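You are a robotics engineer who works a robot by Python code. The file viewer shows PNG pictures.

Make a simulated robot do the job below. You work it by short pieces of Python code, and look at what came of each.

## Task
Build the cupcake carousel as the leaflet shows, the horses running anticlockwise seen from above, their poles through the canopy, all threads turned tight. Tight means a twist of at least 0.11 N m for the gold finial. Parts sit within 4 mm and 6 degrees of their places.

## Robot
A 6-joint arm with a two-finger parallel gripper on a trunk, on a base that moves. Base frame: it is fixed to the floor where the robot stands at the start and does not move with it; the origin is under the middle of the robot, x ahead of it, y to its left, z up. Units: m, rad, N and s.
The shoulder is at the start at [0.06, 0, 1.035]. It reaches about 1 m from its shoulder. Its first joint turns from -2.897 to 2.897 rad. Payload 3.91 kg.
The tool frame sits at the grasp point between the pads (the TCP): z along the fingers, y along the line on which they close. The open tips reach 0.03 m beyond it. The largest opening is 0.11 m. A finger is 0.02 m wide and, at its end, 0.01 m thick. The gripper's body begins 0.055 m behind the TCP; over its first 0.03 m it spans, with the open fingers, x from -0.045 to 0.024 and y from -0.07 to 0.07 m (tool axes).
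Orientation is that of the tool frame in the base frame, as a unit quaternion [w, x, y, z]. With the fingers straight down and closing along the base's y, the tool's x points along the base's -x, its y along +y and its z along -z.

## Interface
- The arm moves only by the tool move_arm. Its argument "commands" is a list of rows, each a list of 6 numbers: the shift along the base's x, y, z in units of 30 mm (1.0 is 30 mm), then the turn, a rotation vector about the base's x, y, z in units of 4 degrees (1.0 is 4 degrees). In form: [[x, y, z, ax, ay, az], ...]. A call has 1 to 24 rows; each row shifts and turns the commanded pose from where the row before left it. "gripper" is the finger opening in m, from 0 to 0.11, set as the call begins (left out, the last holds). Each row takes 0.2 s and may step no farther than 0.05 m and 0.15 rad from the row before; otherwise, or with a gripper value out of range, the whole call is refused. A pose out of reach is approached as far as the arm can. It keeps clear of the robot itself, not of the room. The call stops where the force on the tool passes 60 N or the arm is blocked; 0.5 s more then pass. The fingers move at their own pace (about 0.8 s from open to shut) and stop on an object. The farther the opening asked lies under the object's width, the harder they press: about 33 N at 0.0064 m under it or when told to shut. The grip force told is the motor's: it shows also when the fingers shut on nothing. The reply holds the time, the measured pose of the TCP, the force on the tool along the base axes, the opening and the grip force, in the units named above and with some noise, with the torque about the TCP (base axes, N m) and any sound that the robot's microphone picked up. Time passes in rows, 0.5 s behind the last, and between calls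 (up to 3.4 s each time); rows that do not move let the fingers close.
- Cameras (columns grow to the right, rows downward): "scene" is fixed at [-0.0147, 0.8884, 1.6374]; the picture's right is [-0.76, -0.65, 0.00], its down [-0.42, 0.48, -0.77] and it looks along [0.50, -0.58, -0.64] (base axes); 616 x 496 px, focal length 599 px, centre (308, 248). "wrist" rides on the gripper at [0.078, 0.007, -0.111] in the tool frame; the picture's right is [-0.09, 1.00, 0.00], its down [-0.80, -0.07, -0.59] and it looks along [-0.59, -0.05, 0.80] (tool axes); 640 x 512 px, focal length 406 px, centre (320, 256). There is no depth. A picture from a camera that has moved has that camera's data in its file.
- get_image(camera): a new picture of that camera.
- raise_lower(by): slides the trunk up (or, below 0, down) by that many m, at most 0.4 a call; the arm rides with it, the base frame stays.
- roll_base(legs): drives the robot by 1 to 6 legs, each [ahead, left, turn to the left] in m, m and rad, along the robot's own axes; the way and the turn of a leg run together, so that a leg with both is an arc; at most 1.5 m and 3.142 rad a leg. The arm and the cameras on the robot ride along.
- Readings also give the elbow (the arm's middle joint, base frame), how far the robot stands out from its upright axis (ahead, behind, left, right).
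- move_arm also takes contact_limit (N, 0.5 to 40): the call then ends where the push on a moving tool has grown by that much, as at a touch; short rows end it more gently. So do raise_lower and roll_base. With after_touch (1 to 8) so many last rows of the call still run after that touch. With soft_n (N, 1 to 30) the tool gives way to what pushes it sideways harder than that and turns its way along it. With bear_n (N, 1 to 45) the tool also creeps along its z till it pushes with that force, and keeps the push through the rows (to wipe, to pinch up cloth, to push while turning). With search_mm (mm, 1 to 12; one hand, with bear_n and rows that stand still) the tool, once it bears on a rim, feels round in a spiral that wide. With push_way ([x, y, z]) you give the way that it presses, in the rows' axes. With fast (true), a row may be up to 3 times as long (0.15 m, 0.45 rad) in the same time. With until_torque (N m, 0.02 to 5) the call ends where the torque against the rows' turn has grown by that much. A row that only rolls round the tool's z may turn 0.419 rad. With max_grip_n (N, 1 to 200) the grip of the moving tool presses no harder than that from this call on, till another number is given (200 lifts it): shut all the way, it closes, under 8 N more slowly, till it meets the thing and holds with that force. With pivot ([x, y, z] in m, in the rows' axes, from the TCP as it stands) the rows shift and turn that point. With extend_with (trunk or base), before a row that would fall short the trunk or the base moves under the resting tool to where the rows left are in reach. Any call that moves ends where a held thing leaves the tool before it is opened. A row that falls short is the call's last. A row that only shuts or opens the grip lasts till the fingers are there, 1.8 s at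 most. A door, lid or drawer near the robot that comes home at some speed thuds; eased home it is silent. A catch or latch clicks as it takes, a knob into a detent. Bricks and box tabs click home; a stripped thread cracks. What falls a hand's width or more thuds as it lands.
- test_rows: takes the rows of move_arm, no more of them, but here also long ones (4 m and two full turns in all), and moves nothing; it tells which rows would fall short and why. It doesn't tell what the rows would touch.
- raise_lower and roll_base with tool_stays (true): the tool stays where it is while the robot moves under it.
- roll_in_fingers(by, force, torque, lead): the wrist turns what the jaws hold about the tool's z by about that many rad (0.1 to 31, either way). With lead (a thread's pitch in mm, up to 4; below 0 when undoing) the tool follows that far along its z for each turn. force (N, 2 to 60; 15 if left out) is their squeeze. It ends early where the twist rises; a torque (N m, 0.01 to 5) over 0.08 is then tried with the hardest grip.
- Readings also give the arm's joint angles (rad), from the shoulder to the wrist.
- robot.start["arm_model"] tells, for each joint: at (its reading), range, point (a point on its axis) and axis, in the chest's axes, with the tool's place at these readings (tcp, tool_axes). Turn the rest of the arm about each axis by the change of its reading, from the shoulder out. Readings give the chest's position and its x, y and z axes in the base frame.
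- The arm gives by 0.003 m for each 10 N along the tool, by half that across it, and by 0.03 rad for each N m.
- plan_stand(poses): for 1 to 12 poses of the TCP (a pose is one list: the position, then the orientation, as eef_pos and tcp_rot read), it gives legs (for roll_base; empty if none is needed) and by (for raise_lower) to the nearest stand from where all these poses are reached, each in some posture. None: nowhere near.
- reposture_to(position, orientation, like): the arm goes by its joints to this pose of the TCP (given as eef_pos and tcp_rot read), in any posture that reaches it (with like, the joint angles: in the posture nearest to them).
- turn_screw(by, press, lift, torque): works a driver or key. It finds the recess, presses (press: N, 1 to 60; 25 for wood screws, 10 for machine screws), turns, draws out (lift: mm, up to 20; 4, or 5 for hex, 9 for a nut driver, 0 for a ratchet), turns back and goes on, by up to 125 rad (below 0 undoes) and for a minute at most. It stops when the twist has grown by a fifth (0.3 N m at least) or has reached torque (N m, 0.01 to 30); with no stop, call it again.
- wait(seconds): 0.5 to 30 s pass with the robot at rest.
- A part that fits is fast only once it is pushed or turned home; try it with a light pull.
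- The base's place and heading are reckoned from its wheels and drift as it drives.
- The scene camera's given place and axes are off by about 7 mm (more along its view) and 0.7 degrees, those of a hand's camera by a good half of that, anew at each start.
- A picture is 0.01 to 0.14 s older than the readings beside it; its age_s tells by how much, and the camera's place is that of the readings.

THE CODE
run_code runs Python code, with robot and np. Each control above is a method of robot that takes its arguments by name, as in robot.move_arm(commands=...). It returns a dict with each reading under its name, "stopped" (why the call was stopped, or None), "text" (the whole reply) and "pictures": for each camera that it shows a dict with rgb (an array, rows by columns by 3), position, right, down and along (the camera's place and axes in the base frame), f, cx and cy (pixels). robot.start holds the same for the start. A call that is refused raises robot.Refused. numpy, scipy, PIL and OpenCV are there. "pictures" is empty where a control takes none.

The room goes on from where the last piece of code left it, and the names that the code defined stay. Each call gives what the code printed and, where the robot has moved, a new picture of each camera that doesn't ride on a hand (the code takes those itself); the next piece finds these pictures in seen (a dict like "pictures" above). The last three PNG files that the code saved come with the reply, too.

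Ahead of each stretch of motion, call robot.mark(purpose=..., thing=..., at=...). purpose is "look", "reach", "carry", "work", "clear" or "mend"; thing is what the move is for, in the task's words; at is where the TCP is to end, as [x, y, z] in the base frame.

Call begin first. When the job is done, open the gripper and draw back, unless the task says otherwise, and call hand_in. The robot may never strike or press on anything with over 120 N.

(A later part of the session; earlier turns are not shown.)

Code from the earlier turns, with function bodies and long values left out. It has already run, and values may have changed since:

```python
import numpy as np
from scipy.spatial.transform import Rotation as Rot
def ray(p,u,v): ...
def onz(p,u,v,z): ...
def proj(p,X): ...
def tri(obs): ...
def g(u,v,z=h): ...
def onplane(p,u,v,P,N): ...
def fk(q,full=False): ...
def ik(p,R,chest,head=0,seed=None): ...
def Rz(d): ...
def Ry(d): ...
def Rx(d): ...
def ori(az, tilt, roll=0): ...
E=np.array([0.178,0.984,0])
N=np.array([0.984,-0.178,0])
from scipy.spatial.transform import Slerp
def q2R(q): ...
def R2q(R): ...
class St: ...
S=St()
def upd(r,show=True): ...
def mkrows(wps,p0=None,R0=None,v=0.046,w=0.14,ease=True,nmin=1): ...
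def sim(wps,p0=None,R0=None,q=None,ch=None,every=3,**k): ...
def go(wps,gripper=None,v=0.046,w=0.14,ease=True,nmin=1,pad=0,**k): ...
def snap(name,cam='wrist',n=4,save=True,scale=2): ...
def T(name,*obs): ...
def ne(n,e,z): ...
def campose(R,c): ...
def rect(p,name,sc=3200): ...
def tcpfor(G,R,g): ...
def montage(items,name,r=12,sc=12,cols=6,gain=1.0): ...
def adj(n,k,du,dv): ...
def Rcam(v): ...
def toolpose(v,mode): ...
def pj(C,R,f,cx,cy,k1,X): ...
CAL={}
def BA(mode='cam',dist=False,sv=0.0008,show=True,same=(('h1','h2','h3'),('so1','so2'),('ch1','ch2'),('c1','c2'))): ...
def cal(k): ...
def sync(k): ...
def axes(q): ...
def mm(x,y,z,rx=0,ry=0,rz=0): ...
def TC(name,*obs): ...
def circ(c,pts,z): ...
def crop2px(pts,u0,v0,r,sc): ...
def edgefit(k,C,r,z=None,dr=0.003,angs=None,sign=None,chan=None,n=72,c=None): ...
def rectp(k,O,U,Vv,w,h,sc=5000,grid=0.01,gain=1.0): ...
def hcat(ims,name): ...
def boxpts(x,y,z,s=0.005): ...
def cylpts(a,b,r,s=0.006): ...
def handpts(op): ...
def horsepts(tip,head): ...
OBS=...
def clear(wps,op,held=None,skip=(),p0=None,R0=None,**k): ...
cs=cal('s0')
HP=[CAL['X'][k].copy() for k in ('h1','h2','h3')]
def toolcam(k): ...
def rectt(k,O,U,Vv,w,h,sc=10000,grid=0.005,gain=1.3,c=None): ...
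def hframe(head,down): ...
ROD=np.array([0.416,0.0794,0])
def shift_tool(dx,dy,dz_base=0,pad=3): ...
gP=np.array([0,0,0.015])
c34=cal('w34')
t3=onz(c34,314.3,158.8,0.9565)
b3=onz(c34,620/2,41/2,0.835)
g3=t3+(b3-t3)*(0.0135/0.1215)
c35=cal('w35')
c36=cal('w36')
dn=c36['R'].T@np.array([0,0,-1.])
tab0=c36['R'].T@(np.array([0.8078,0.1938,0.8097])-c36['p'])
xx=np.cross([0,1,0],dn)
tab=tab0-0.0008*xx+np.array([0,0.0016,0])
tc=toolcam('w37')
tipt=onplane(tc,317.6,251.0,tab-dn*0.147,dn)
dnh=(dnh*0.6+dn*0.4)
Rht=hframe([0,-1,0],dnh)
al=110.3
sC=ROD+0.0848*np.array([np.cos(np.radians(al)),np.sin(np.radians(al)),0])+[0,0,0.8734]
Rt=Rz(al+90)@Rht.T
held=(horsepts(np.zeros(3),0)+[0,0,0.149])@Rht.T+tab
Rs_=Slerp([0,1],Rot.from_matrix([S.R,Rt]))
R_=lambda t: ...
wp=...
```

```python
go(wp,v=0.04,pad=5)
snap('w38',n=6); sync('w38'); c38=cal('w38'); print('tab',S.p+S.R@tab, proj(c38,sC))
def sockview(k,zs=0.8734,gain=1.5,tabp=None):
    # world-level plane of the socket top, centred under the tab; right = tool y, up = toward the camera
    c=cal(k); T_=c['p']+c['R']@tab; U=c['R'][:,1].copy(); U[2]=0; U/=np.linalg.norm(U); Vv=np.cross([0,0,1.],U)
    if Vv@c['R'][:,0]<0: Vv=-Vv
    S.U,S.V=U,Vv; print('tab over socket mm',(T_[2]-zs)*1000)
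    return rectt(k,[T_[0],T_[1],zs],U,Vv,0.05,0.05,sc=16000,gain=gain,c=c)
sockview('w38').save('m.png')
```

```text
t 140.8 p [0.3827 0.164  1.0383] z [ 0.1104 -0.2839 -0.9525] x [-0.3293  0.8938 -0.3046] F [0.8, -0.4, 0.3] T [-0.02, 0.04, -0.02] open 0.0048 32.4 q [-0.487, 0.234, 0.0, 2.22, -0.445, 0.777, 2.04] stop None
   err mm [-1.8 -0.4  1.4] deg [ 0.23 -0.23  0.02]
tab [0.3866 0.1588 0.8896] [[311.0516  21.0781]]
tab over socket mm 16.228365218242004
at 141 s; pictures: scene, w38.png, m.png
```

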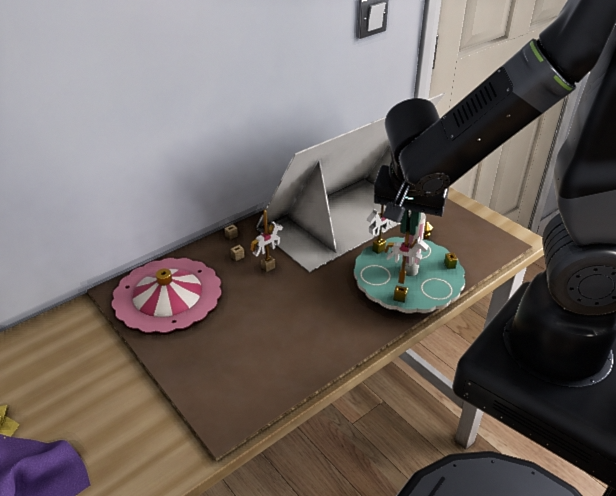

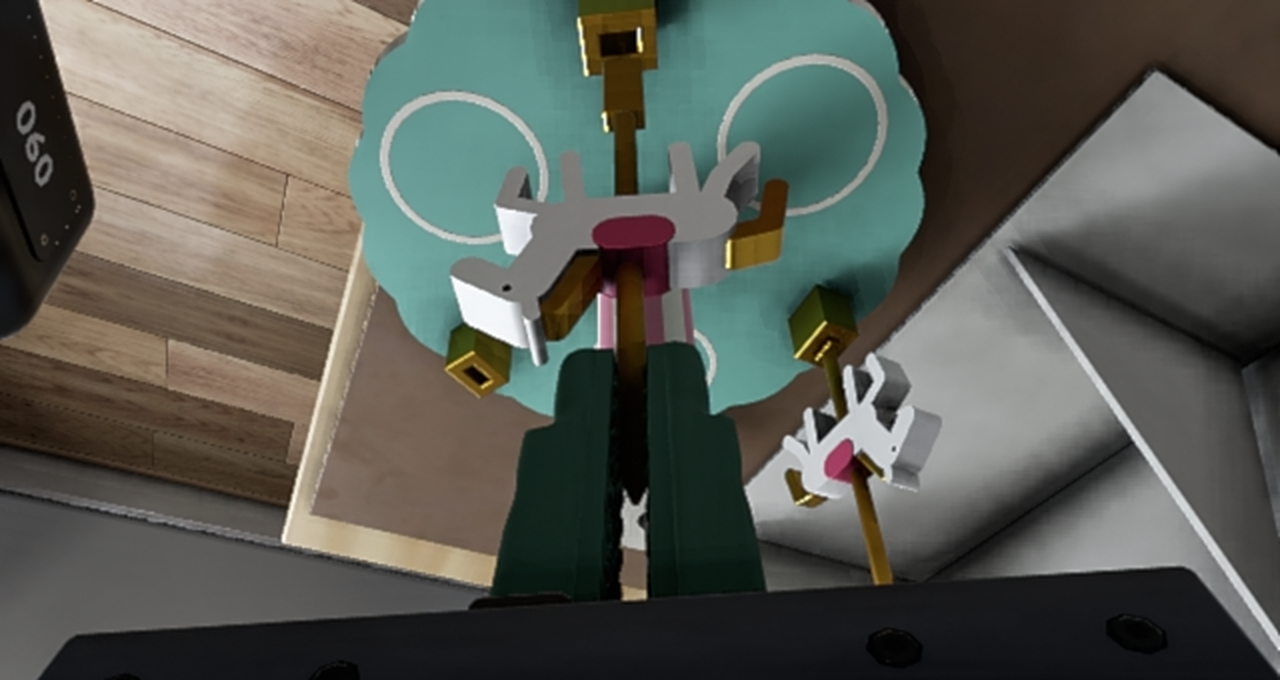

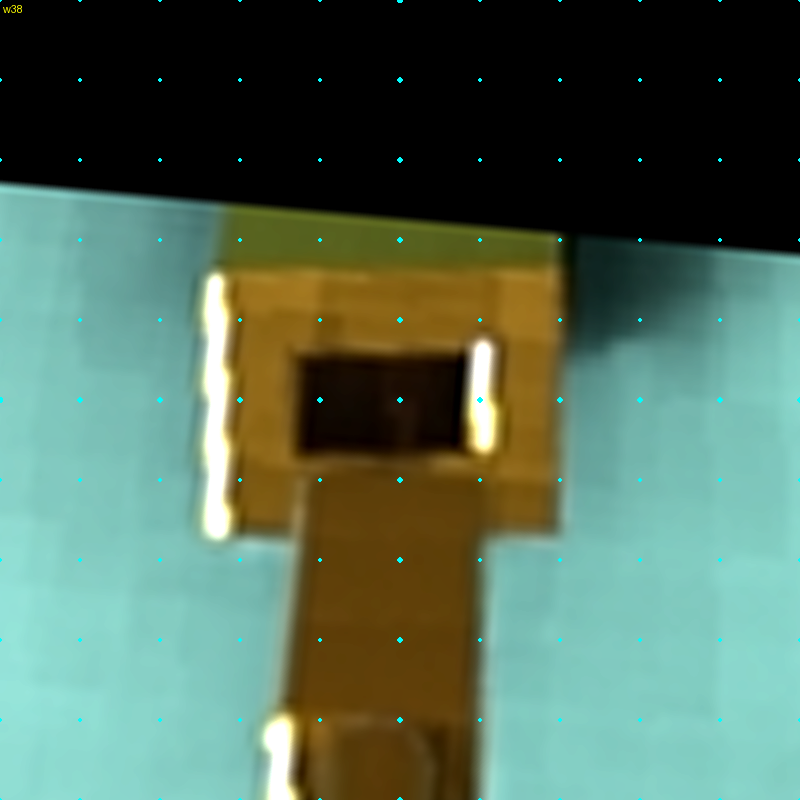

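```python
d=-0.9*S.U-0.1*S.V
upd(robot.move_arm(commands=[mm(d[0],d[1],-6),mm(0,0,-5),mm(0,0,-2.5)]+[[0]*6]*3))
snap('w39',n=6,save=False); sync('w39'); sockview('w39').save('m.png')
```

```text
t 142.1 p [0.3829 0.1632 1.0228] z [ 0.1104 -0.2839 -0.9525] x [-0.3293  0.8938 -0.3046] F [0.9, 0.1, -1.0] T [-0.02, -0.01, 0.01] open 0.0048 33.5 q [-0.483, 0.276, 0.0, 2.243, -0.478, 0.717, 2.079] stop None
tab over socket mm 2.6768142661290906
at 142 s; pictures: scene, m.png
```

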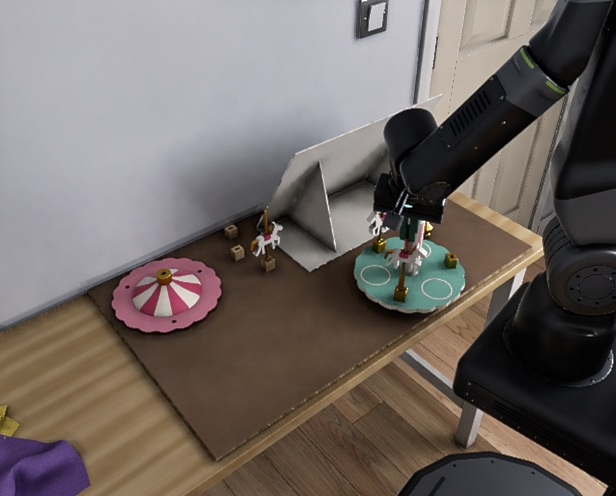

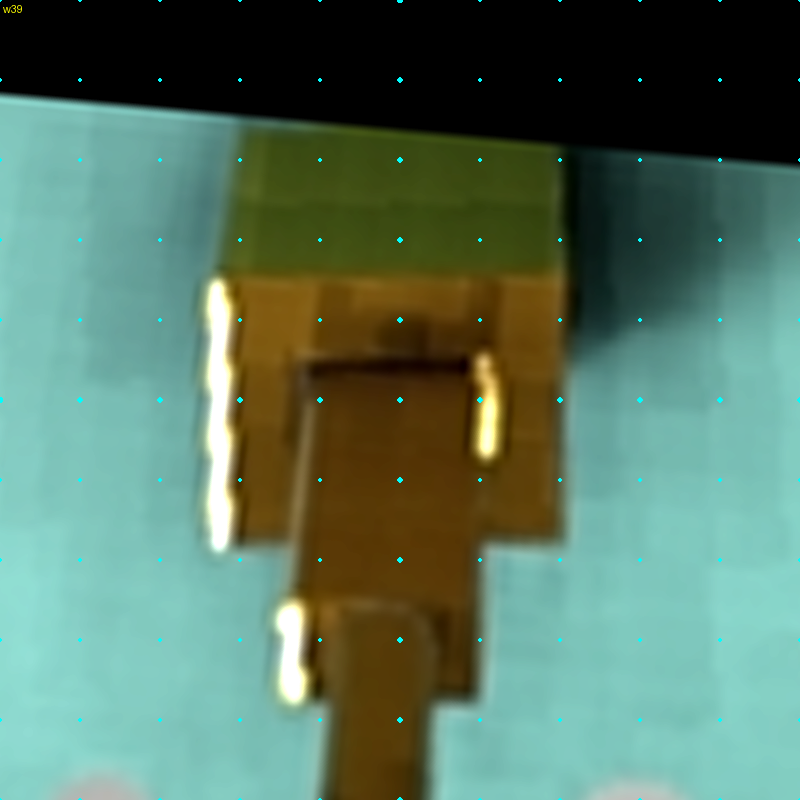

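```python
d=-0.5*S.U-0.5*S.V
rows=[mm(d[0],d[1],-0.7),mm(0,0,-1),mm(0,0,-1.5),mm(0,0,-1.5),mm(0,0,-2)]+[mm(0,0,-4)]*4+[mm(0,0,-2)]*6
r=upd(robot.move_arm(commands=rows,contact_limit=6))
snap('w40',n=6); sync('w40'); sockview('w40').save('m.png')
```

```text
t 145.4 p [0.3811 0.1633 0.9953] z [ 0.1122 -0.285  -0.9519] x [-0.3304  0.8928 -0.3063] F [1.2, -0.3, 0.9] T [-0.02, -0.02, 0.02] open 0.0048 33.1 q [-0.473, 0.365, 0.0, 2.286, -0.569, 0.6, 2.182] stop stopped in row 14: the force on the tool changed by as much as was asked; the commanded pose now lies on the row's line, as far along as the tool got
tab over socket mm -25.011632225400483
at 145 s; pictures: scene, w40.png, m.png
```

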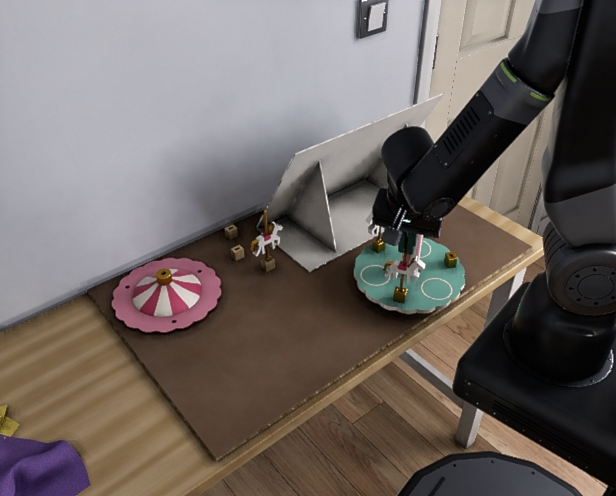

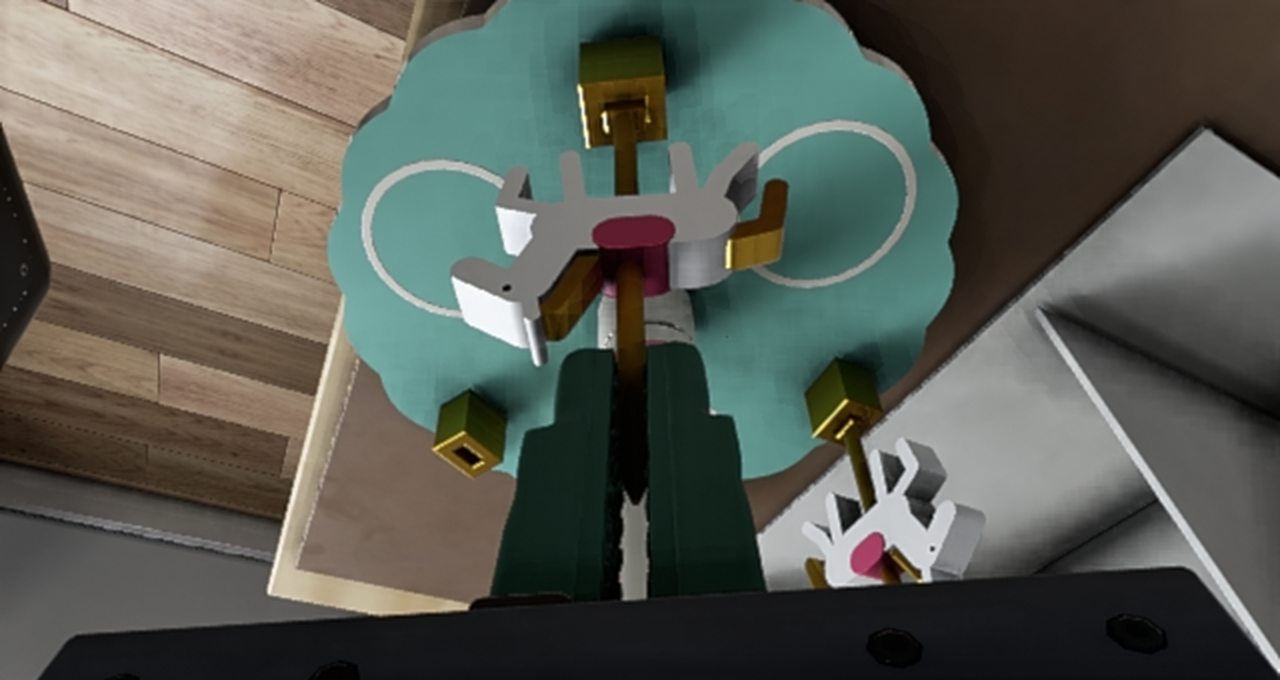

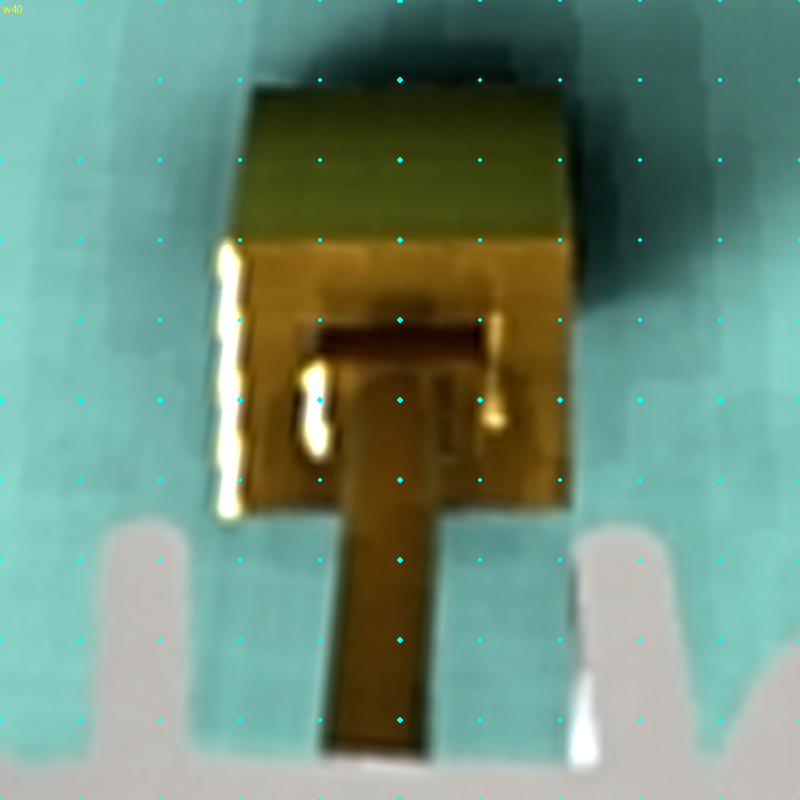

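```python
OBS['hC']=horsepts(np.array([0.3866,0.1589,0.997]),200)
g1=np.array([HP[0][0],HP[0][1],0.943])
for az,tl in ((-60,15),(-68,15),(-72,17),(-68,20)):
    R1=ori(az,tl,0); p1=tcpfor(g1,R1,gP); print(az,tl,end=' ')
    clear([(p1+[0,0,0.048],R1)],0.026,p0=p1,R0=R1)
R1=ori(-70,17,0); pv=tcpfor(g1+[0,0,0.048],R1,gP)
wp=[(S.p+[-0.001,0.004,0.05],S.R),(ne(0.47,0.35,1.06),R1),(ne(0.60,0.365,1.035),R1),(pv,R1)]
clear(wp+[(pv-[0,0,0.048],R1)],0.026)
q=sim(wp,every=3)
```

```text
-60 15 {'leaf': (3, [0.668, 0.224, 1.005]), 'h1': (7, [0.668, 0.224, 0.957])}
-68 15 {'leaf': (10, [0.668, 0.224, 1.005]), 'h1': (7, [0.668, 0.224, 0.957])}
-72 17 {'leaf': (16, [0.668, 0.224, 1.005]), 'h1': (8, [0.668, 0.224, 0.957])}
-68 20 {'leaf': (17, [0.668, 0.225, 1.005]), 'h1': (7, [0.668, 0.225, 0.957])}
{'leaf': (16, [0.668, 0.224, 1.001]), 'rod': (60, [0.382, 0.163, 0.996]), 'col': (55, [0.382, 0.163, 0.996]), 'h1': (7, [0.668, 0.224, 0.957]), 'hC': (6, [0.382, 0.163, 0.996])}
0 [0.382 0.163 0.996] [-0.48  0.36  2.29 -0.57  0.6   2.19] 0.0 elb [0.2  0.2  1.52] fa [0.2  0.2  1.39] wr [0.36 0.22 1.19]
3 [0.411 0.198 1.055] [-0.56  0.27  2.09 -0.4   0.88  2.04] 0.0 elb [0.16 0.18 1.52] fa [0.2  0.21 1.41] wr [0.39 0.26 1.25]
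6 [0.522 0.261 1.06 ] [-0.54  0.5   1.73 -0.35  1.    1.97] 0.0 elb [0.24 0.23 1.5 ] fa [0.29 0.26 1.39] wr [0.5  0.32 1.26]
9 [0.648 0.254 1.039] [-0.41  0.74  1.37 -0.34  1.07  1.8 ] 0.0 elb [0.33 0.25 1.45] fa [0.4  0.28 1.34] wr [0.63 0.31 1.24]
11 [0.668 0.224 1.005] [-0.35  0.81  1.36 -0.36  1.    1.77] 0.0 elb [0.36 0.24 1.43] fa [0.43 0.26 1.32] wr [0.65 0.28 1.2 ]
at 145 s; pictures: none, as the robot has not moved
```

```python
R1=ori(-73,17,0); pv=tcpfor(g1+[0,0,0.048]+0.006*E,R1,gP)
wp=[(S.p+[-0.001,0.003,0.05],S.R),(ne(0.47,0.35,1.06),R1),(ne(0.60,0.37,1.035),R1),(pv,R1)]
robot.mark(purpose='clear',thing='horse',at=(S.p+[0,0,0.05]).tolist())
upd(robot.move_arm(commands=[[0]*6],gripper=0.026),show=False); sync('w40')
robot.mark(purpose='reach',thing='horse',at=tcpfor(g1,R1,gP).tolist())
go(wp,pad=4)
snap('w41',n=6); sync('w41'); c41=cal('w41'); print(proj(c41,HP[0]))
snap('s41','scene',n=6,save=False); montage([('s41',280,190),('s41',410,250)],'m.png',r=70,sc=6,cols=2,gain=1.2)
```

```text
t 150.1 p [0.6704 0.2306 1.0048] z [ 0.0856 -0.2869 -0.9541] x [-0.2812  0.9117 -0.2994] F [-0.1, 0.1, 0.1] T [0.02, 0.03, -0.02] open 0.0259 0.1 q [-0.353, 0.822, 0.0, 1.339, -0.354, 1.03, 1.82] stop None
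   err mm [ 0.9  0.2 -0.5] deg [-0.45  0.02  0.1 ]
[[305.6283 160.7395]]
at 150 s; pictures: scene, w41.png, m.png
```

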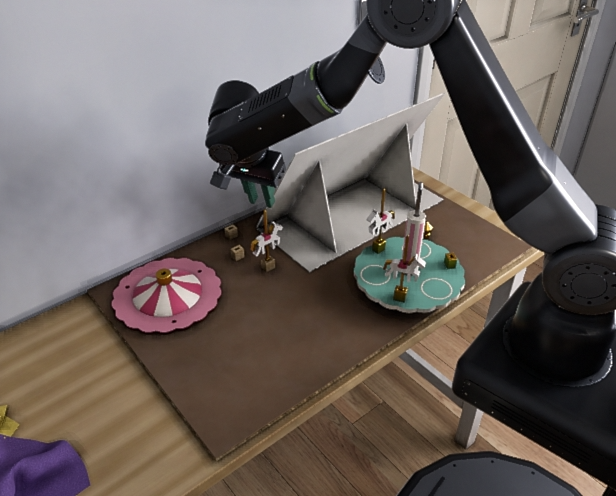

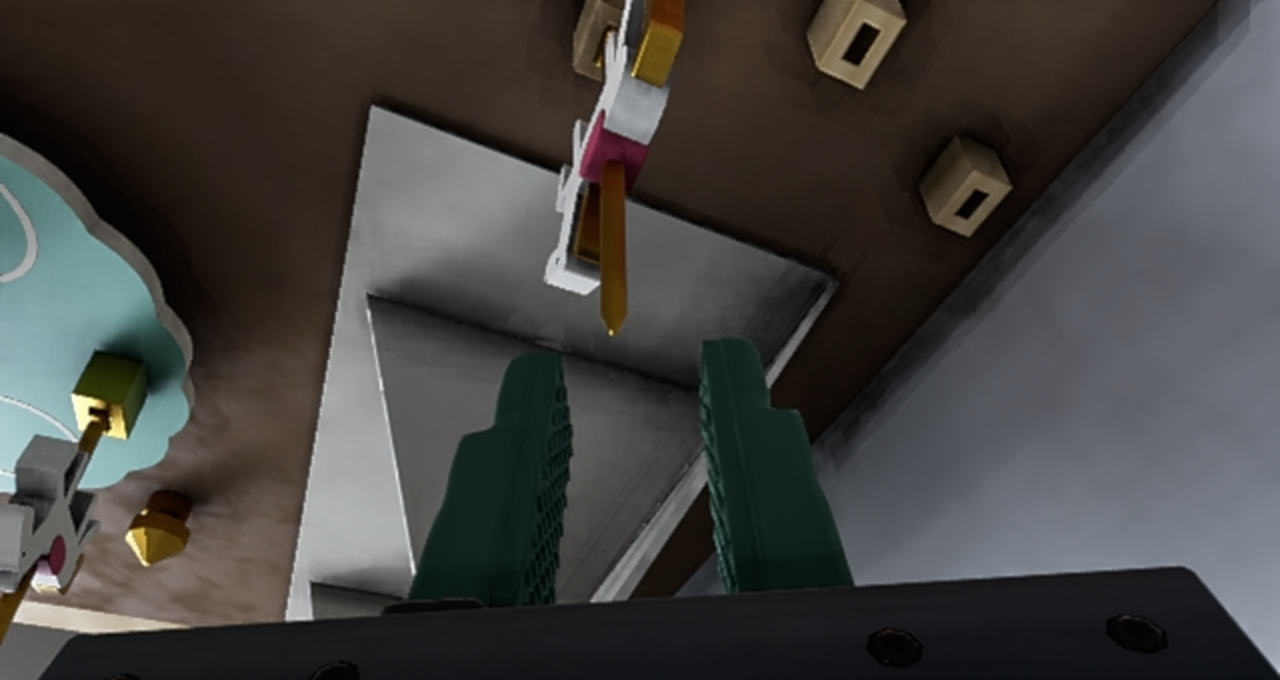

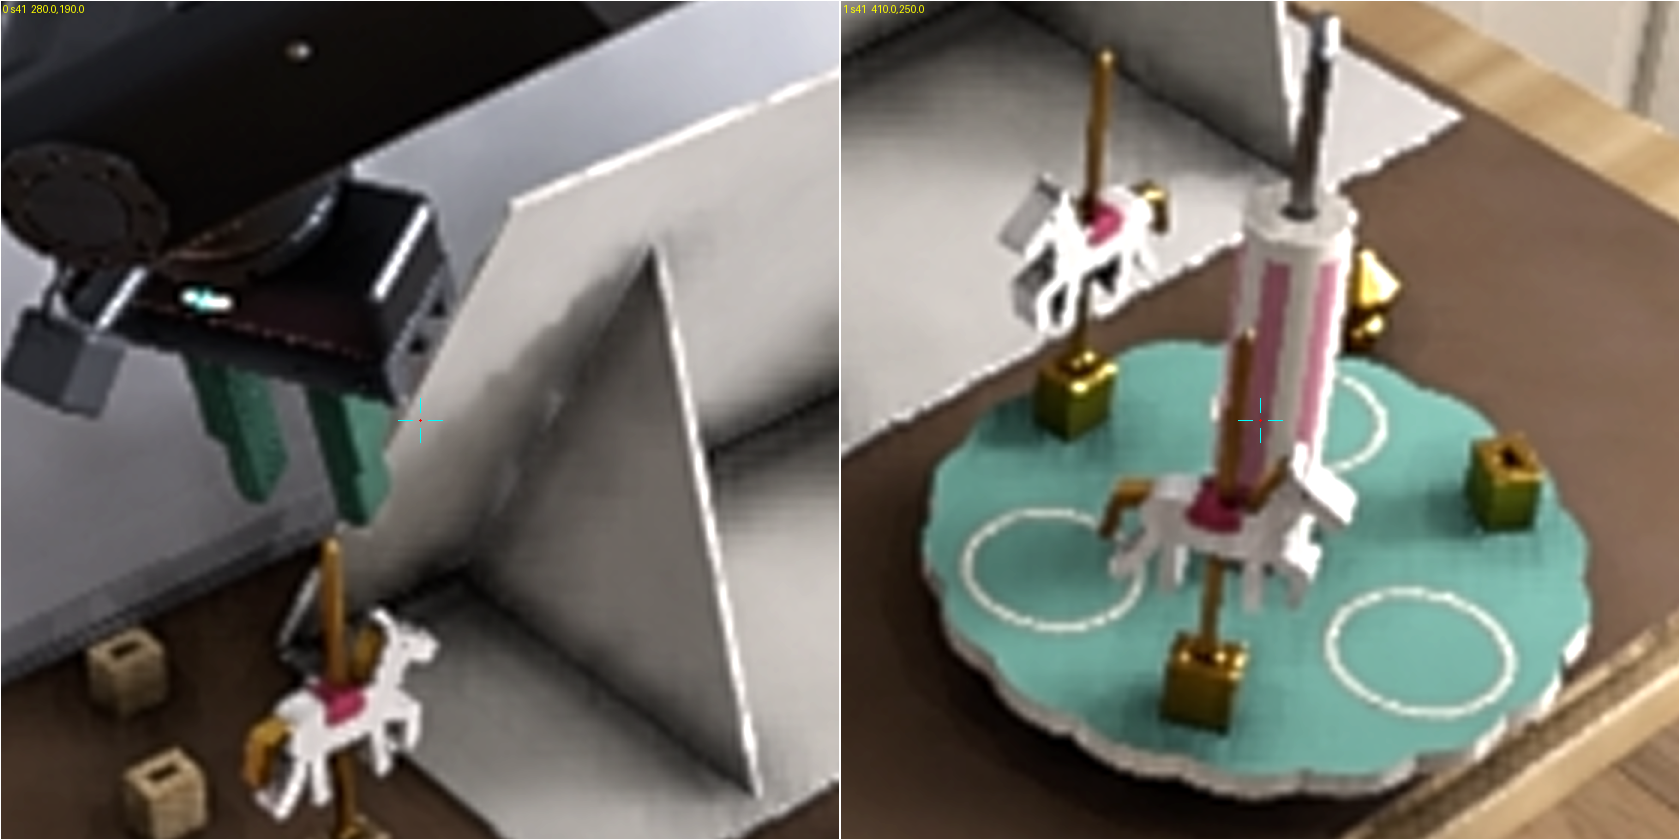

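```python
t1=onz(c41,305.7,166.0,0.9565); print(t1)
for uv in ((863,43),(971,202)): print('holder',onz(c41,uv[0]/2,uv[1]/2,0.8325))
print('leaf',onz(c41,838/2,281/2,0.813)@E, onz(c41,371/2,105/2,0.811)@E)
g1=t1+[0,0,-0.0135]
go([(tcpfor(g1,S.R,gP),None)],v=0.015,pad=2,contact_limit=8)
snap('w42',n=6); sync('w42'); c42=cal('w42'); print(S.p,proj(c42,t1), S.R.T@(g1-S.p))
```

```text
[0.6705 0.2167 0.9565]
holder [0.7452 0.2365 0.8325]
holder [0.8074 0.194  0.8325]
leaf 0.27531362945975174 0.276999117627797
t 152.7 p [0.668  0.2202 0.9546] z [ 0.0856 -0.2869 -0.9541] x [-0.2812  0.9117 -0.2994] F [0.6, -0.8, 0.1] T [0.0, -0.01, 0.02] open 0.0259 0.1 q [-0.335, 0.89, 0.0, 1.389, -0.386, 0.913, 1.859] stop None
   err mm [-1.2 -0.8 -2.7] deg [-0.05 -0.08  0.08]
[0.6685 0.2199 0.955 ] [[321.1478 248.8628]] [0.     0.001  0.0125]
at 153 s; pictures: scene, w42.png
```

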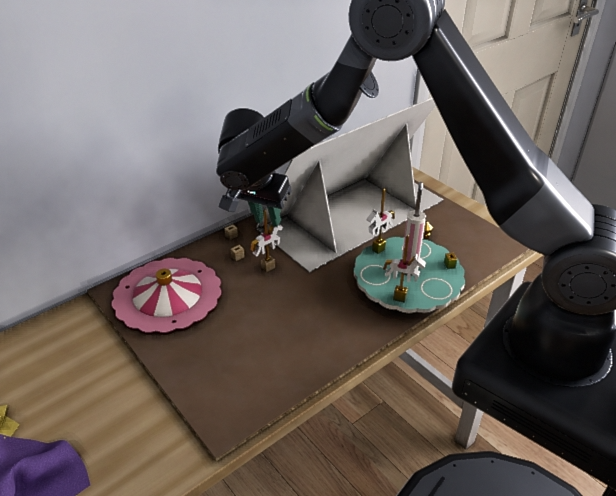

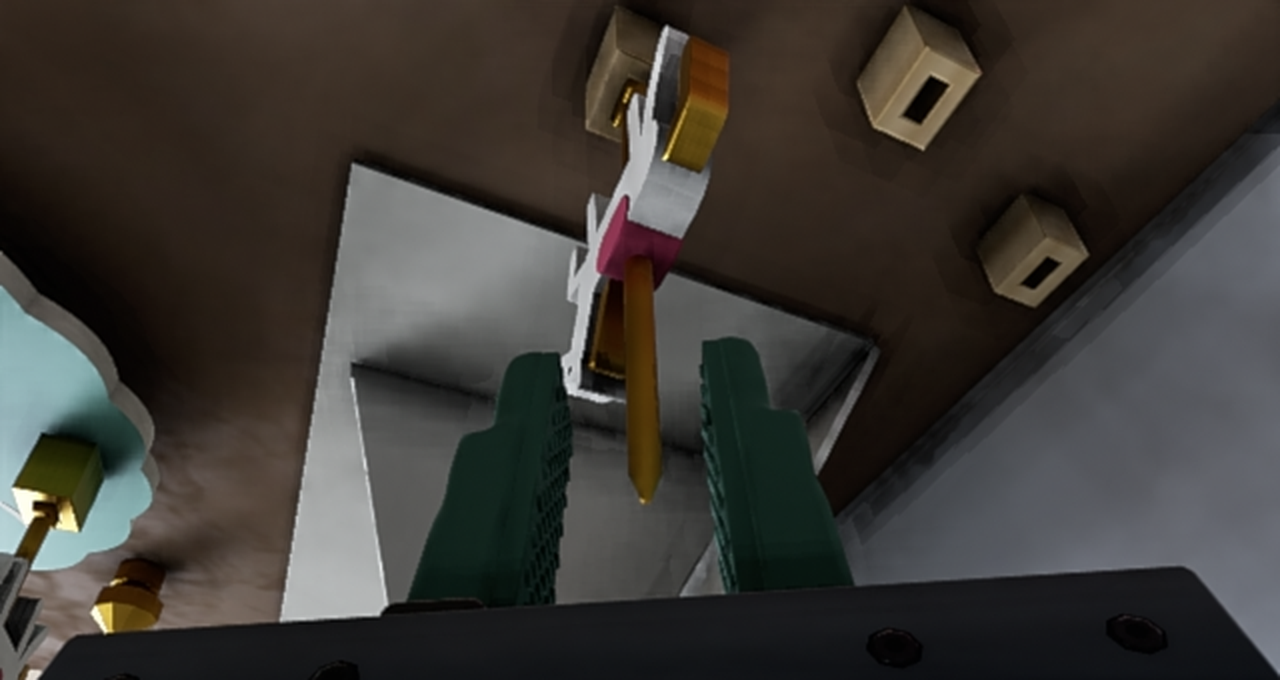

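```python
d=S.R@np.array([0,0.9,0])
r=upd(robot.move_arm(commands=[mm(d[0],d[1],0.5)]+[[0]*6]*4,gripper=0.0))
snap('w43',n=8,save=False); sync('w43'); c43=cal('w43')
robot.mark(purpose='carry',thing='horse',at=[0.358,0.013,0.997])
r=upd(robot.move_arm(commands=[mm(0,0,3),mm(0,0,5)]+[mm(0,0,8)]*3+[[0]*6]*2,contact_limit=10))
snap('w44',n=8); sync('w44'); c44=cal('w44')
H1=np.array([0.6702,0.2195,0.8325])
hcat([rectt(k,H1,N,E,0.05,0.06,sc=14000,gain=1.6,c=cal(k)) for k in ('w43','w44')],'m.png')
```

```text
t 153.8 p [0.6675 0.2201 0.9543] z [ 0.092  -0.2844 -0.9543] x [-0.2787  0.9127 -0.2989] F [3.1, -0.7, 0.4] T [0.04, -0.32, 0.03] open 0.0047 32.8 q [-0.335, 0.888, 0.0, 1.393, -0.389, 0.906, 1.864] stop None
t 155.7 p [0.6674 0.2203 0.9866] z [ 0.0826 -0.2872 -0.9543] x [-0.2802  0.9123 -0.2988] F [0.2, -1.1, -1.0] T [0.01, -0.01, 0.01] open 0.0047 32.9 q [-0.337, 0.841, 0.0, 1.367, -0.367, 0.981, 1.827] stop None
at 156 s; pictures: scene, w44.png, m.png
```

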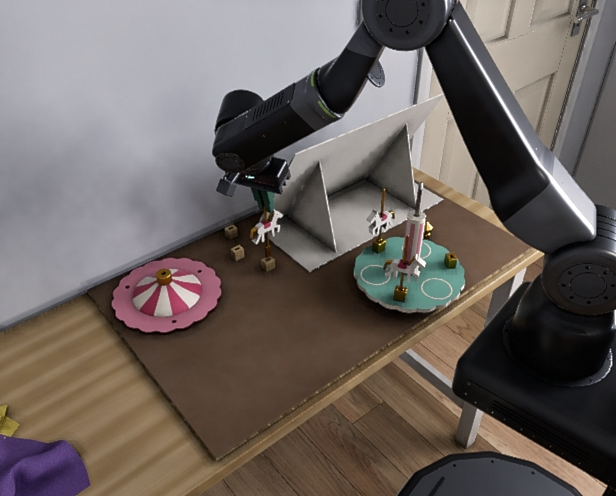

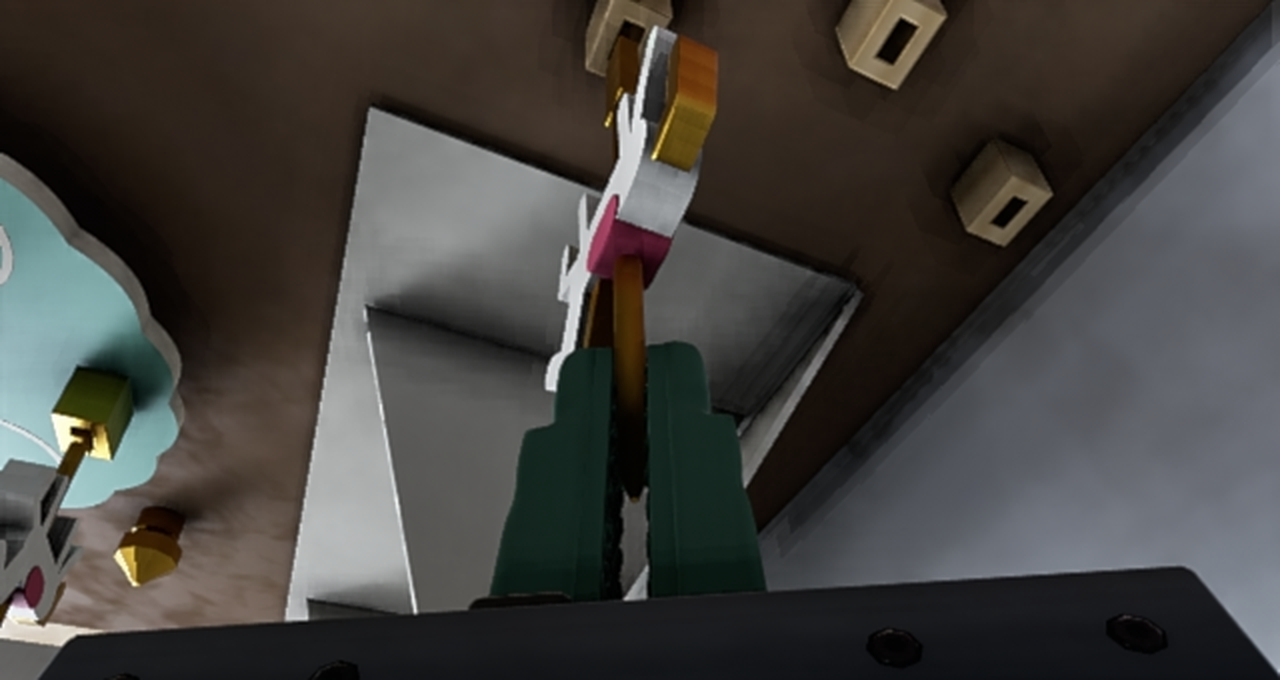

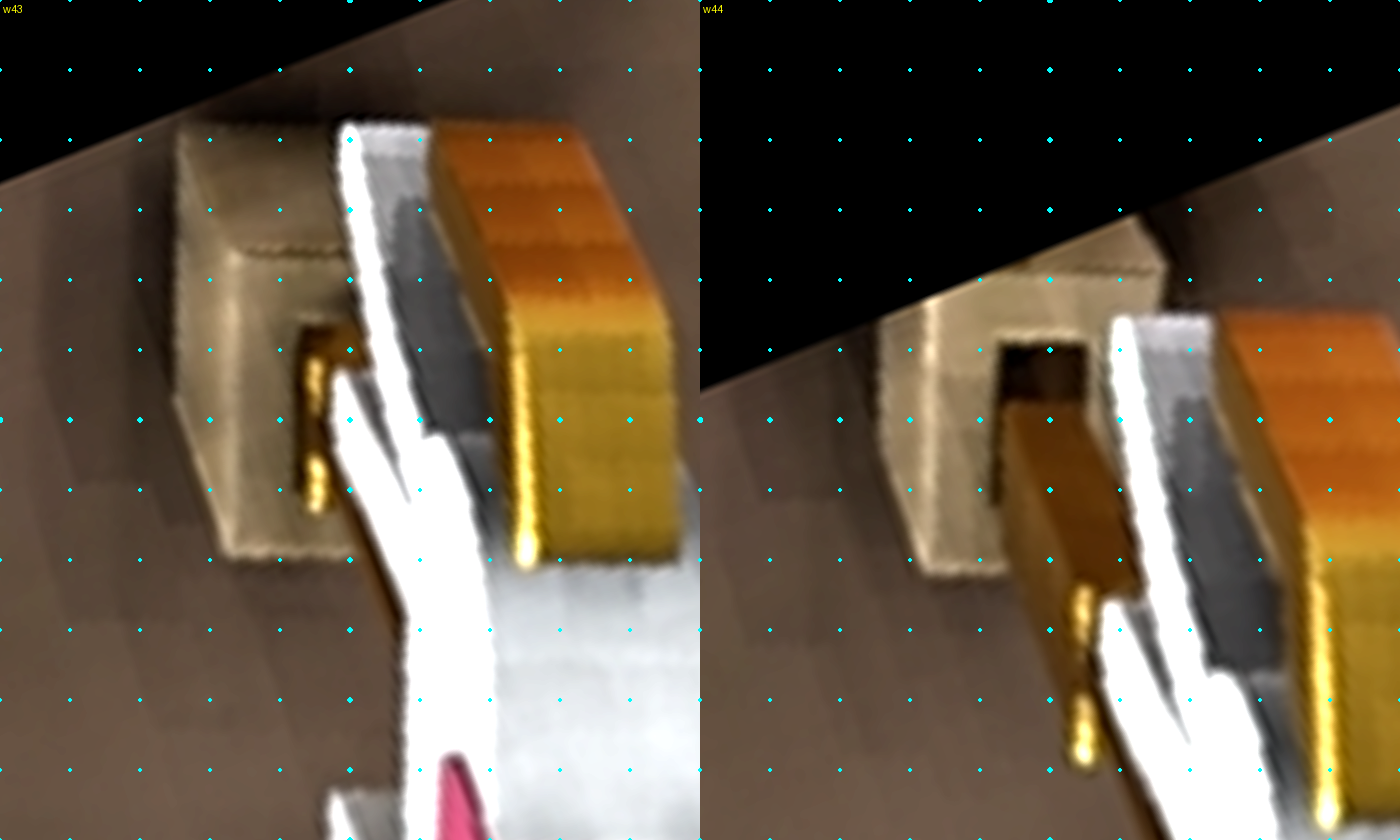

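```python
zb=0.8097+(c44['p'][2]-c43['p'][2]); print(zb)
def rp(px,py,O,U,Vv,cx,cy,sc): return np.array(O)+np.array(U)*(px-cx)/sc-np.array(Vv)*(py-cy)/sc
pp=[onz(c44,*proj(c44,rp(x,y,H1,N,E,1050,420,14000))[0],zb) for x,y in ((1005,403),(1081,403),(1003,545))]
print([(p_@N,p_@E) for p_ in pp])
Tw=(pp[0]+pp[1])/2-0.0051*E; tipw=onz(c44,317.7,249.3,zb+0.147); print(Tw,tipw,(tipw-Tw)/0.147)
dnw=(Tw-tipw)/np.linalg.norm(Tw-tipw); dnw=0.65*dnw+0.35*np.array([0,0,-1.])
tab=c44['R'].T@(Tw-c44['p']); dnh=c44['R'].T@dnw; print(tab,dnh); dnh[1]=0
Rht=hframe(c44['R'].T@(-E),dnh)
sA=TC('sA',('s41',452-0.6,257-0.7),('w38',475/2,374/2),('w40',468/2,454/2)); sA=CAL['X']['sA']; al=np.degrees(np.arctan2(*(sA-ROD)[1::-1])); print(sA,al)
Rt=Rz(al+90)@Rht.T; print(Rt)
held=(horsepts(np.zeros(3),0)+[0,0,0.149])@Rht.T+tab
OBS.pop('h1',None)
Rs_=Slerp([0,1],Rot.from_matrix([S.R,Rt])); R_=lambda t:Rs_(t).as_matrix()
wp=[(tcpfor(ne(0.605,0.37,0.88),R_(0),tab),R_(0)),(tcpfor(ne(0.52,0.375,0.97),R_(0.1),tab),R_(0.1)),(tcpfor([0.42,0.20,1.04],R_(0.5),tab),R_(0.5)),(tcpfor([0.352,0.08,1.025],R_(0.85),tab),R_(0.85)),(tcpfor(sA+[-0.005,0.002,0.08],Rt,tab),Rt),(tcpfor(sA+[0,0,0.012],Rt,tab),Rt)]
clear(wp+[(tcpfor(sA-[0,0,0.024],Rt,tab),Rt)],0.006,held)
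q=sim(wp,v=0.04,every=3)
```

```text
0.8423873486278077
[(np.float64(0.6155122379534002), np.float64(0.34051486438397677)), (np.float64(0.6207159298231052), np.float64(0.3405148643839768)), (np.float64(0.6153752986936709), np.float64(0.3307921769432121))]
[0.668  0.22   0.8424] [0.6695 0.2169 0.9894] [ 0.0102 -0.0212  1.    ]
[0.0433 0.0002 0.1385] [0.3119 0.004  0.95  ]
sA [0.3606 0.0176 0.8773] [[-0.1, -0.1], [-0.8, 1.0], [0.5, -1.1]]
[0.3624 0.0129 0.8734] -128.88101404891177
[[-0.9303  0.203   0.3055]
 [ 0.1929  0.9792 -0.0633]
 [-0.312   0.     -0.9501]]
{'leaf': (18, [0.669, 0.22, 0.987]), 'leaf/held': (36, [0.669, 0.22, 0.987]), 'rod': (14, [0.36, 0.013, 0.994]), 'rod/held': (34, [0.357, 0.109, 1.176]), 'col': (49, [0.36, 0.013, 0.994]), 'col/held': (55, [0.352, 0.044, 1.147]), 'hC/held': (40, [0.377, 0.148, 1.182])}
0 [0.669 0.22  0.987] [-0.34  0.85  1.36 -0.37  0.99  1.83] 0.0 elb [0.37 0.24 1.42] fa [0.43 0.27 1.31] wr [0.65 0.28 1.18]
3 [0.647 0.266 1.053] [-0.44  0.73  1.34 -0.33  1.13  1.83] 0.0 elb [0.33 0.25 1.45] fa [0.4  0.29 1.35] wr [0.63 0.32 1.25]
6 [0.558 0.274 1.129] [-0.54  0.46  1.54 -0.33  1.18  1.78] 0.0 elb [0.23 0.22 1.5 ] fa [0.3  0.26 1.41] wr [0.53 0.33 1.32]
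9 [0.46  0.231 1.177] [-0.57  0.14  1.79 -0.33  1.18  1.56] 0.0 elb [0.11 0.15 1.53] fa [0.19 0.2  1.44] wr [0.42 0.28 1.37]
12 [0.377 0.149 1.182] [-0.44 -0.16  2.03 -0.29  1.12  1.11] 0.0 elb [-0.01  0.1   1.51] fa [0.08 0.14 1.43] wr [0.32 0.18 1.38]
15 [0.352 0.044 1.147] [ 0.1  -0.18  2.11 -0.08  0.91  0.23] 0.0 elb [-0.02  0.16  1.51] fa [0.07 0.15 1.42] wr [0.29 0.06 1.34]
18 [0.359 0.013 1.046] [ 0.27  0.11  2.23  0.04  0.49 -0.1 ] 0.0 elb [0.1  0.15 1.53] fa [0.15 0.13 1.41] wr [0.3  0.03 1.24]
19 [0.36  0.013 1.03 ] [ 0.27  0.16  2.25  0.05  0.42 -0.1 ] 0.0 elb [0.12 0.14 1.53] fa [0.16 0.13 1.41] wr [0.3  0.03 1.23]
at 156 s; pictures: none, as the robot has not moved
```

```python
go(wp,v=0.04,pad=5)
snap('w45',n=8); sync('w45'); c45=cal('w45'); print('tab',S.p+S.R@tab, proj(c45,sA))
def sockview2(k,zs=0.8734,gain=1.6):
    c=cal(k); T_=c['p']+c['R']@tab; hh=c['R']@Rht[:,0]; hh[2]=0; hh/=np.linalg.norm(hh); S.V=-hh; S.U=np.cross(S.V,[0,0,1.])
    print('tab over socket mm',(T_[2]-zs)*1000)
    return rectt(k,[T_[0],T_[1],zs],S.U,S.V,0.05,0.05,sc=16000,gain=gain,c=c)
sockview2('w45').save('m.png')
```

```text
t 158.6 p [0.3825 0.1576 1.1838] z [ 0.2524 -0.1681 -0.9529] x [-0.7898  0.5332 -0.3032] F [-0.4, -1.0, -0.7] T [0.01, 0.0, 0.02] open 0.0047 32.8 q [-0.447, -0.136, 0.0, 2.009, -0.293, 1.127, 1.154] stop None
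   err mm [ 22.3 144.5 153.3] deg [  0.3    0.45 -22.28]
tab [0.3846 0.1559 1.0383] [[172.9442  24.5933]]
tab over socket mm 164.85553726996628
at 159 s; pictures: scene, w45.png, m.png
```

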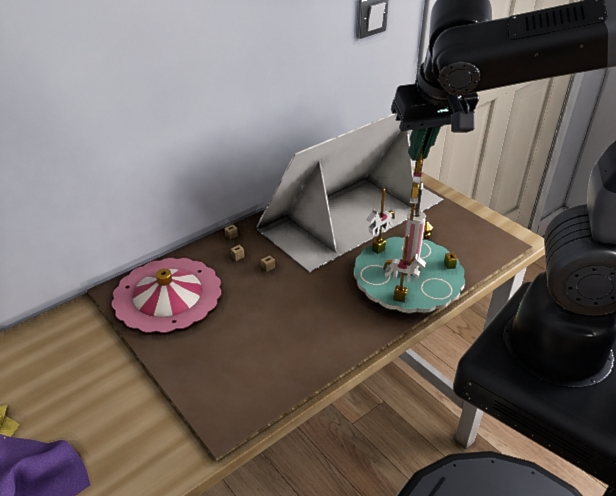

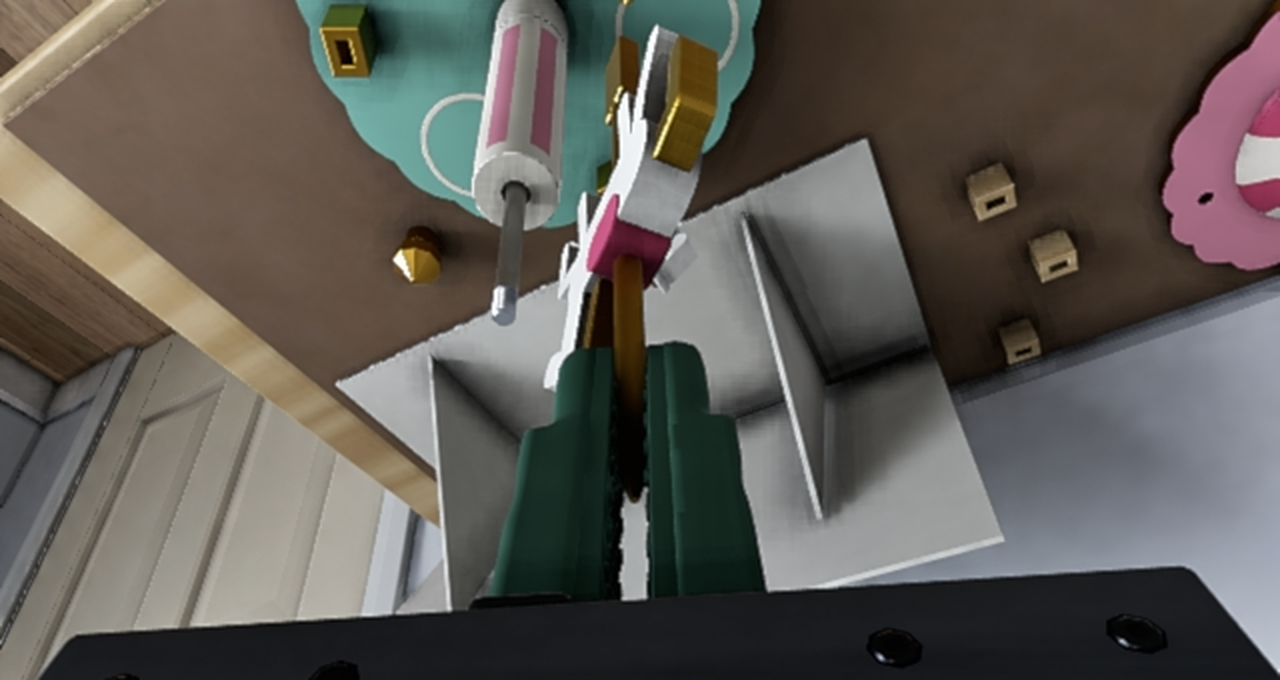

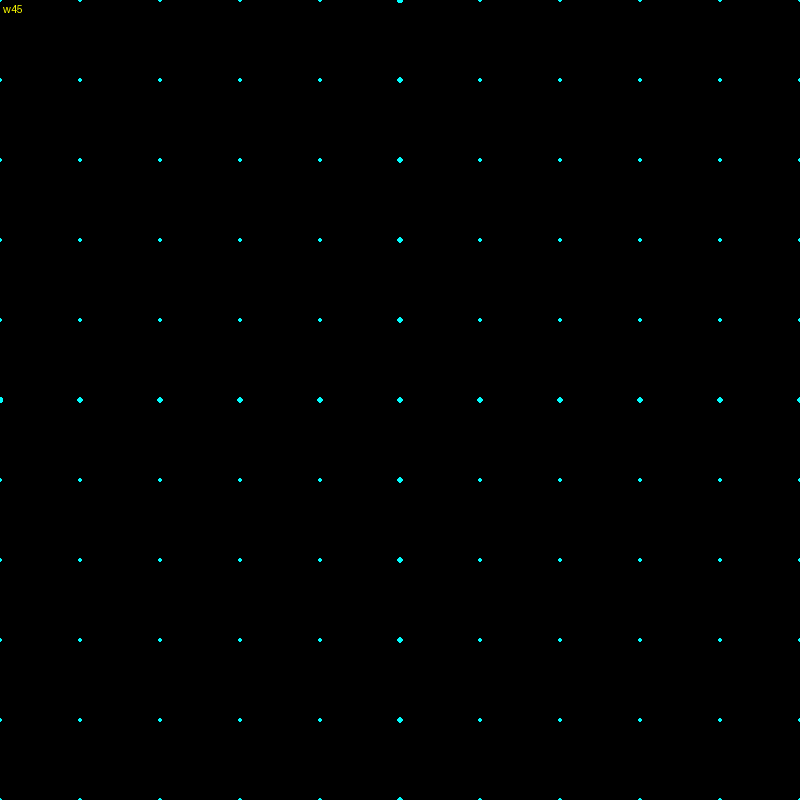

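```python
print(S.r['text'])
wp2=wp[3:]
print(robot.test_rows(commands=mkrows(wp2,v=0.04)[0])['text'])
```

```text
time_s: 158.6
eef_pos: [0.3825, 0.1576, 1.1838]
tcp_rot: [0.147, 0.289, 0.945, -0.044]
contact_force: [-0.4, -1.0, -0.7]
torque: [0.01, 0.0, 0.02]
opening: 0.0047
grasp_force: 32.8
joint angles: [-0.447, -0.136, 0.0, 2.009, -0.293, 1.127, 1.154]
elbow: [0.0032, 0.1005, 1.5172]
out of reach, approached as far as the arm can: row 12 (row 12: the arm would meet the robot's body; short by 0.013 m and 0.035 rad)
joints allow a turn about the tool's z of: [1.745, -4.014]
trunk travel left (down, up): [-0.511, 0.029]
robot x, y, heading: [0.04, 0.1429, 0.001]
stands out: [0.379, 0.28, 0.28, 0.28]
chest position: [0.0405, 0.1488, 1.0949]
chest axes: [[1.0, 0.0036, 0.0], [-0.0036, 1.0, -0.0001], [0.0, 0.0001, 1.0]]
would fall short: row 1, 2, 3 (row 1: the arm would meet the robot's body; short by 0.014 m and 0.035 rad; another posture of the arm reaches the last pose; with extend_with the robot looks for a place from which the rows are in reach)
at 159 s; pictures: scene
```

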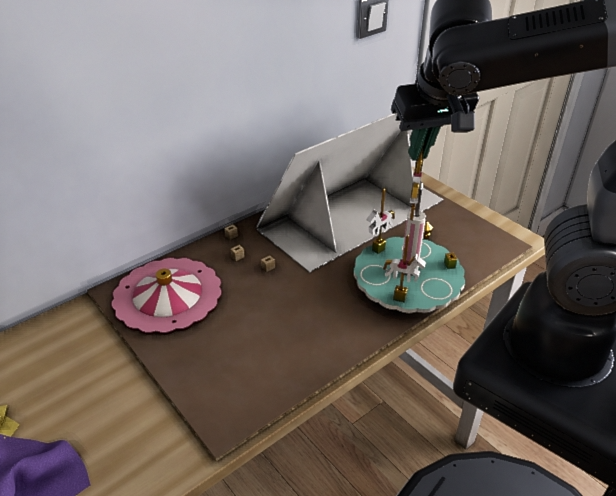

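```python
def untilt(R,deg): return R@Ry(deg)
Rs_=Slerp([0,1],Rot.from_matrix([S.R,Rt])); R_=lambda t:Rs_(t).as_matrix()
print(untilt(S.R,10)[:,2])
wp2=[([0.385,0.095,1.18],untilt(R_(0.4),10)),([0.375,0.025,1.145],untilt(R_(0.9),9)),(tcpfor(sA+[0,0,0.06],Rt,tab),Rt),(tcpfor(sA+[0,0,0.012],Rt,tab),Rt)]
clear(wp2,0.006,held); q=sim(wp2,v=0.035,every=1)
print(robot.test_rows(commands=mkrows(wp2+[(tcpfor(sA-[0,0,0.028],Rt,tab),Rt)],v=0.035)[0])['text'])
```

```text
[ 0.108  -0.0742 -0.9914]
{'rod': (42, [0.36, 0.013, 1.03]), 'rod/held': (23, [0.385, 0.09, 1.179]), 'col': (54, [0.36, 0.013, 1.03]), 'col/held': (55, [0.381, 0.048, 1.165]), 'hC/held': (41, [0.384, 0.156, 1.183])}
0 [0.384 0.156 1.183] [-0.45 -0.14  2.   -0.29  1.13  1.16] 0.0 elb [0.   0.1  1.51] fa [0.09 0.14 1.43] wr [0.33 0.19 1.38]
1 [0.385 0.144 1.183] [-0.38 -0.13  1.99 -0.25  1.14  1.03] 0.0 elb [0.   0.11 1.51] fa [0.09 0.14 1.43] wr [0.34 0.17 1.38]
2 [0.385 0.119 1.182] [-0.23 -0.11  1.95 -0.15  1.16  0.79] 0.0 elb [0.01 0.12 1.52] fa [0.1  0.15 1.44] wr [0.35 0.14 1.38]
3 [0.385 0.088 1.179] [-0.07 -0.07  1.91 -0.07  1.18  0.51] 0.0 elb [0.02 0.14 1.52] fa [0.12 0.15 1.44] wr [0.36 0.1  1.38]
4 [0.382 0.059 1.17 ] [ 0.05 -0.06  1.92 -0.05  1.14  0.32] 0.0 elb [0.03 0.15 1.52] fa [0.12 0.15 1.44] wr [0.35 0.07 1.37]
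5 [0.378 0.033 1.154] [ 0.16 -0.03  1.94 -0.02  1.08  0.13] 0.0 elb [0.04 0.16 1.52] fa [0.13 0.14 1.44] wr [0.35 0.04 1.36]
6 [0.37  0.019 1.128] [ 0.22 -0.02  2.02 -0.    0.93  0.01] 0.0 elb [0.04 0.16 1.52] fa [0.13 0.14 1.43] wr [0.33 0.03 1.33]
7 [0.362 0.014 1.098] [ 0.25 -0.    2.11  0.01  0.76 -0.05] 0.0 elb [0.05 0.16 1.52] fa [0.12 0.14 1.42] wr [0.31 0.03 1.3 ]
8 [0.36  0.013 1.068] [ 0.27  0.05  2.19  0.03  0.58 -0.09] 0.0 elb [0.07 0.15 1.53] fa [0.13 0.14 1.42] wr [0.3  0.03 1.26]
9 [0.36  0.013 1.043] [ 0.27  0.12  2.23  0.04  0.48 -0.09] 0.0 elb [0.1  0.15 1.53] fa [0.15 0.13 1.41] wr [0.3  0.03 1.24]
10 [0.36  0.013 1.03 ] [ 0.27  0.16  2.25  0.05  0.42 -0.1 ] 0.0 elb [0.12 0.14 1.53] fa [0.16 0.13 1.41] wr [0.3  0.03 1.23]
every row is in reach
at 159 s; pictures: scene
```

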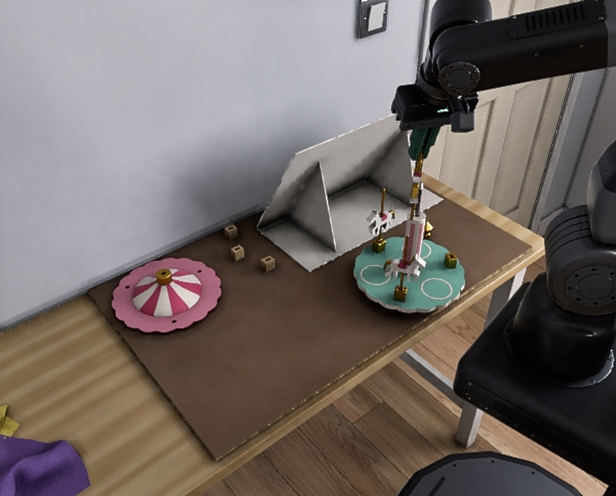

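```python
go(wp2,v=0.035,pad=5)
snap('w45',n=8); sync('w45'); c45=cal('w45'); print('tab',S.p+S.R@tab, proj(c45,sA))
sockview2('w45').save('m.png')
```

```text
t 162.4 p [0.3608 0.0164 1.0298] z [ 0.3059 -0.0563 -0.9504] x [-0.9315  0.1885 -0.311 ] F [-0.1, -1.2, -0.3] T [0.04, 0.0, -0.01] open 0.0047 32.8 q [0.264, 0.166, 0.0, 2.244, 0.059, 0.415, -0.112] stop None
   err mm [ 0.6  3.3 -0.7] deg [ 0.3  -0.    0.37]
tab [0.364  0.0166 0.884 ] [[303.4848  18.4957]]
tab over socket mm 10.553730221334323
at 162 s; pictures: scene, w45.png, m.png
```

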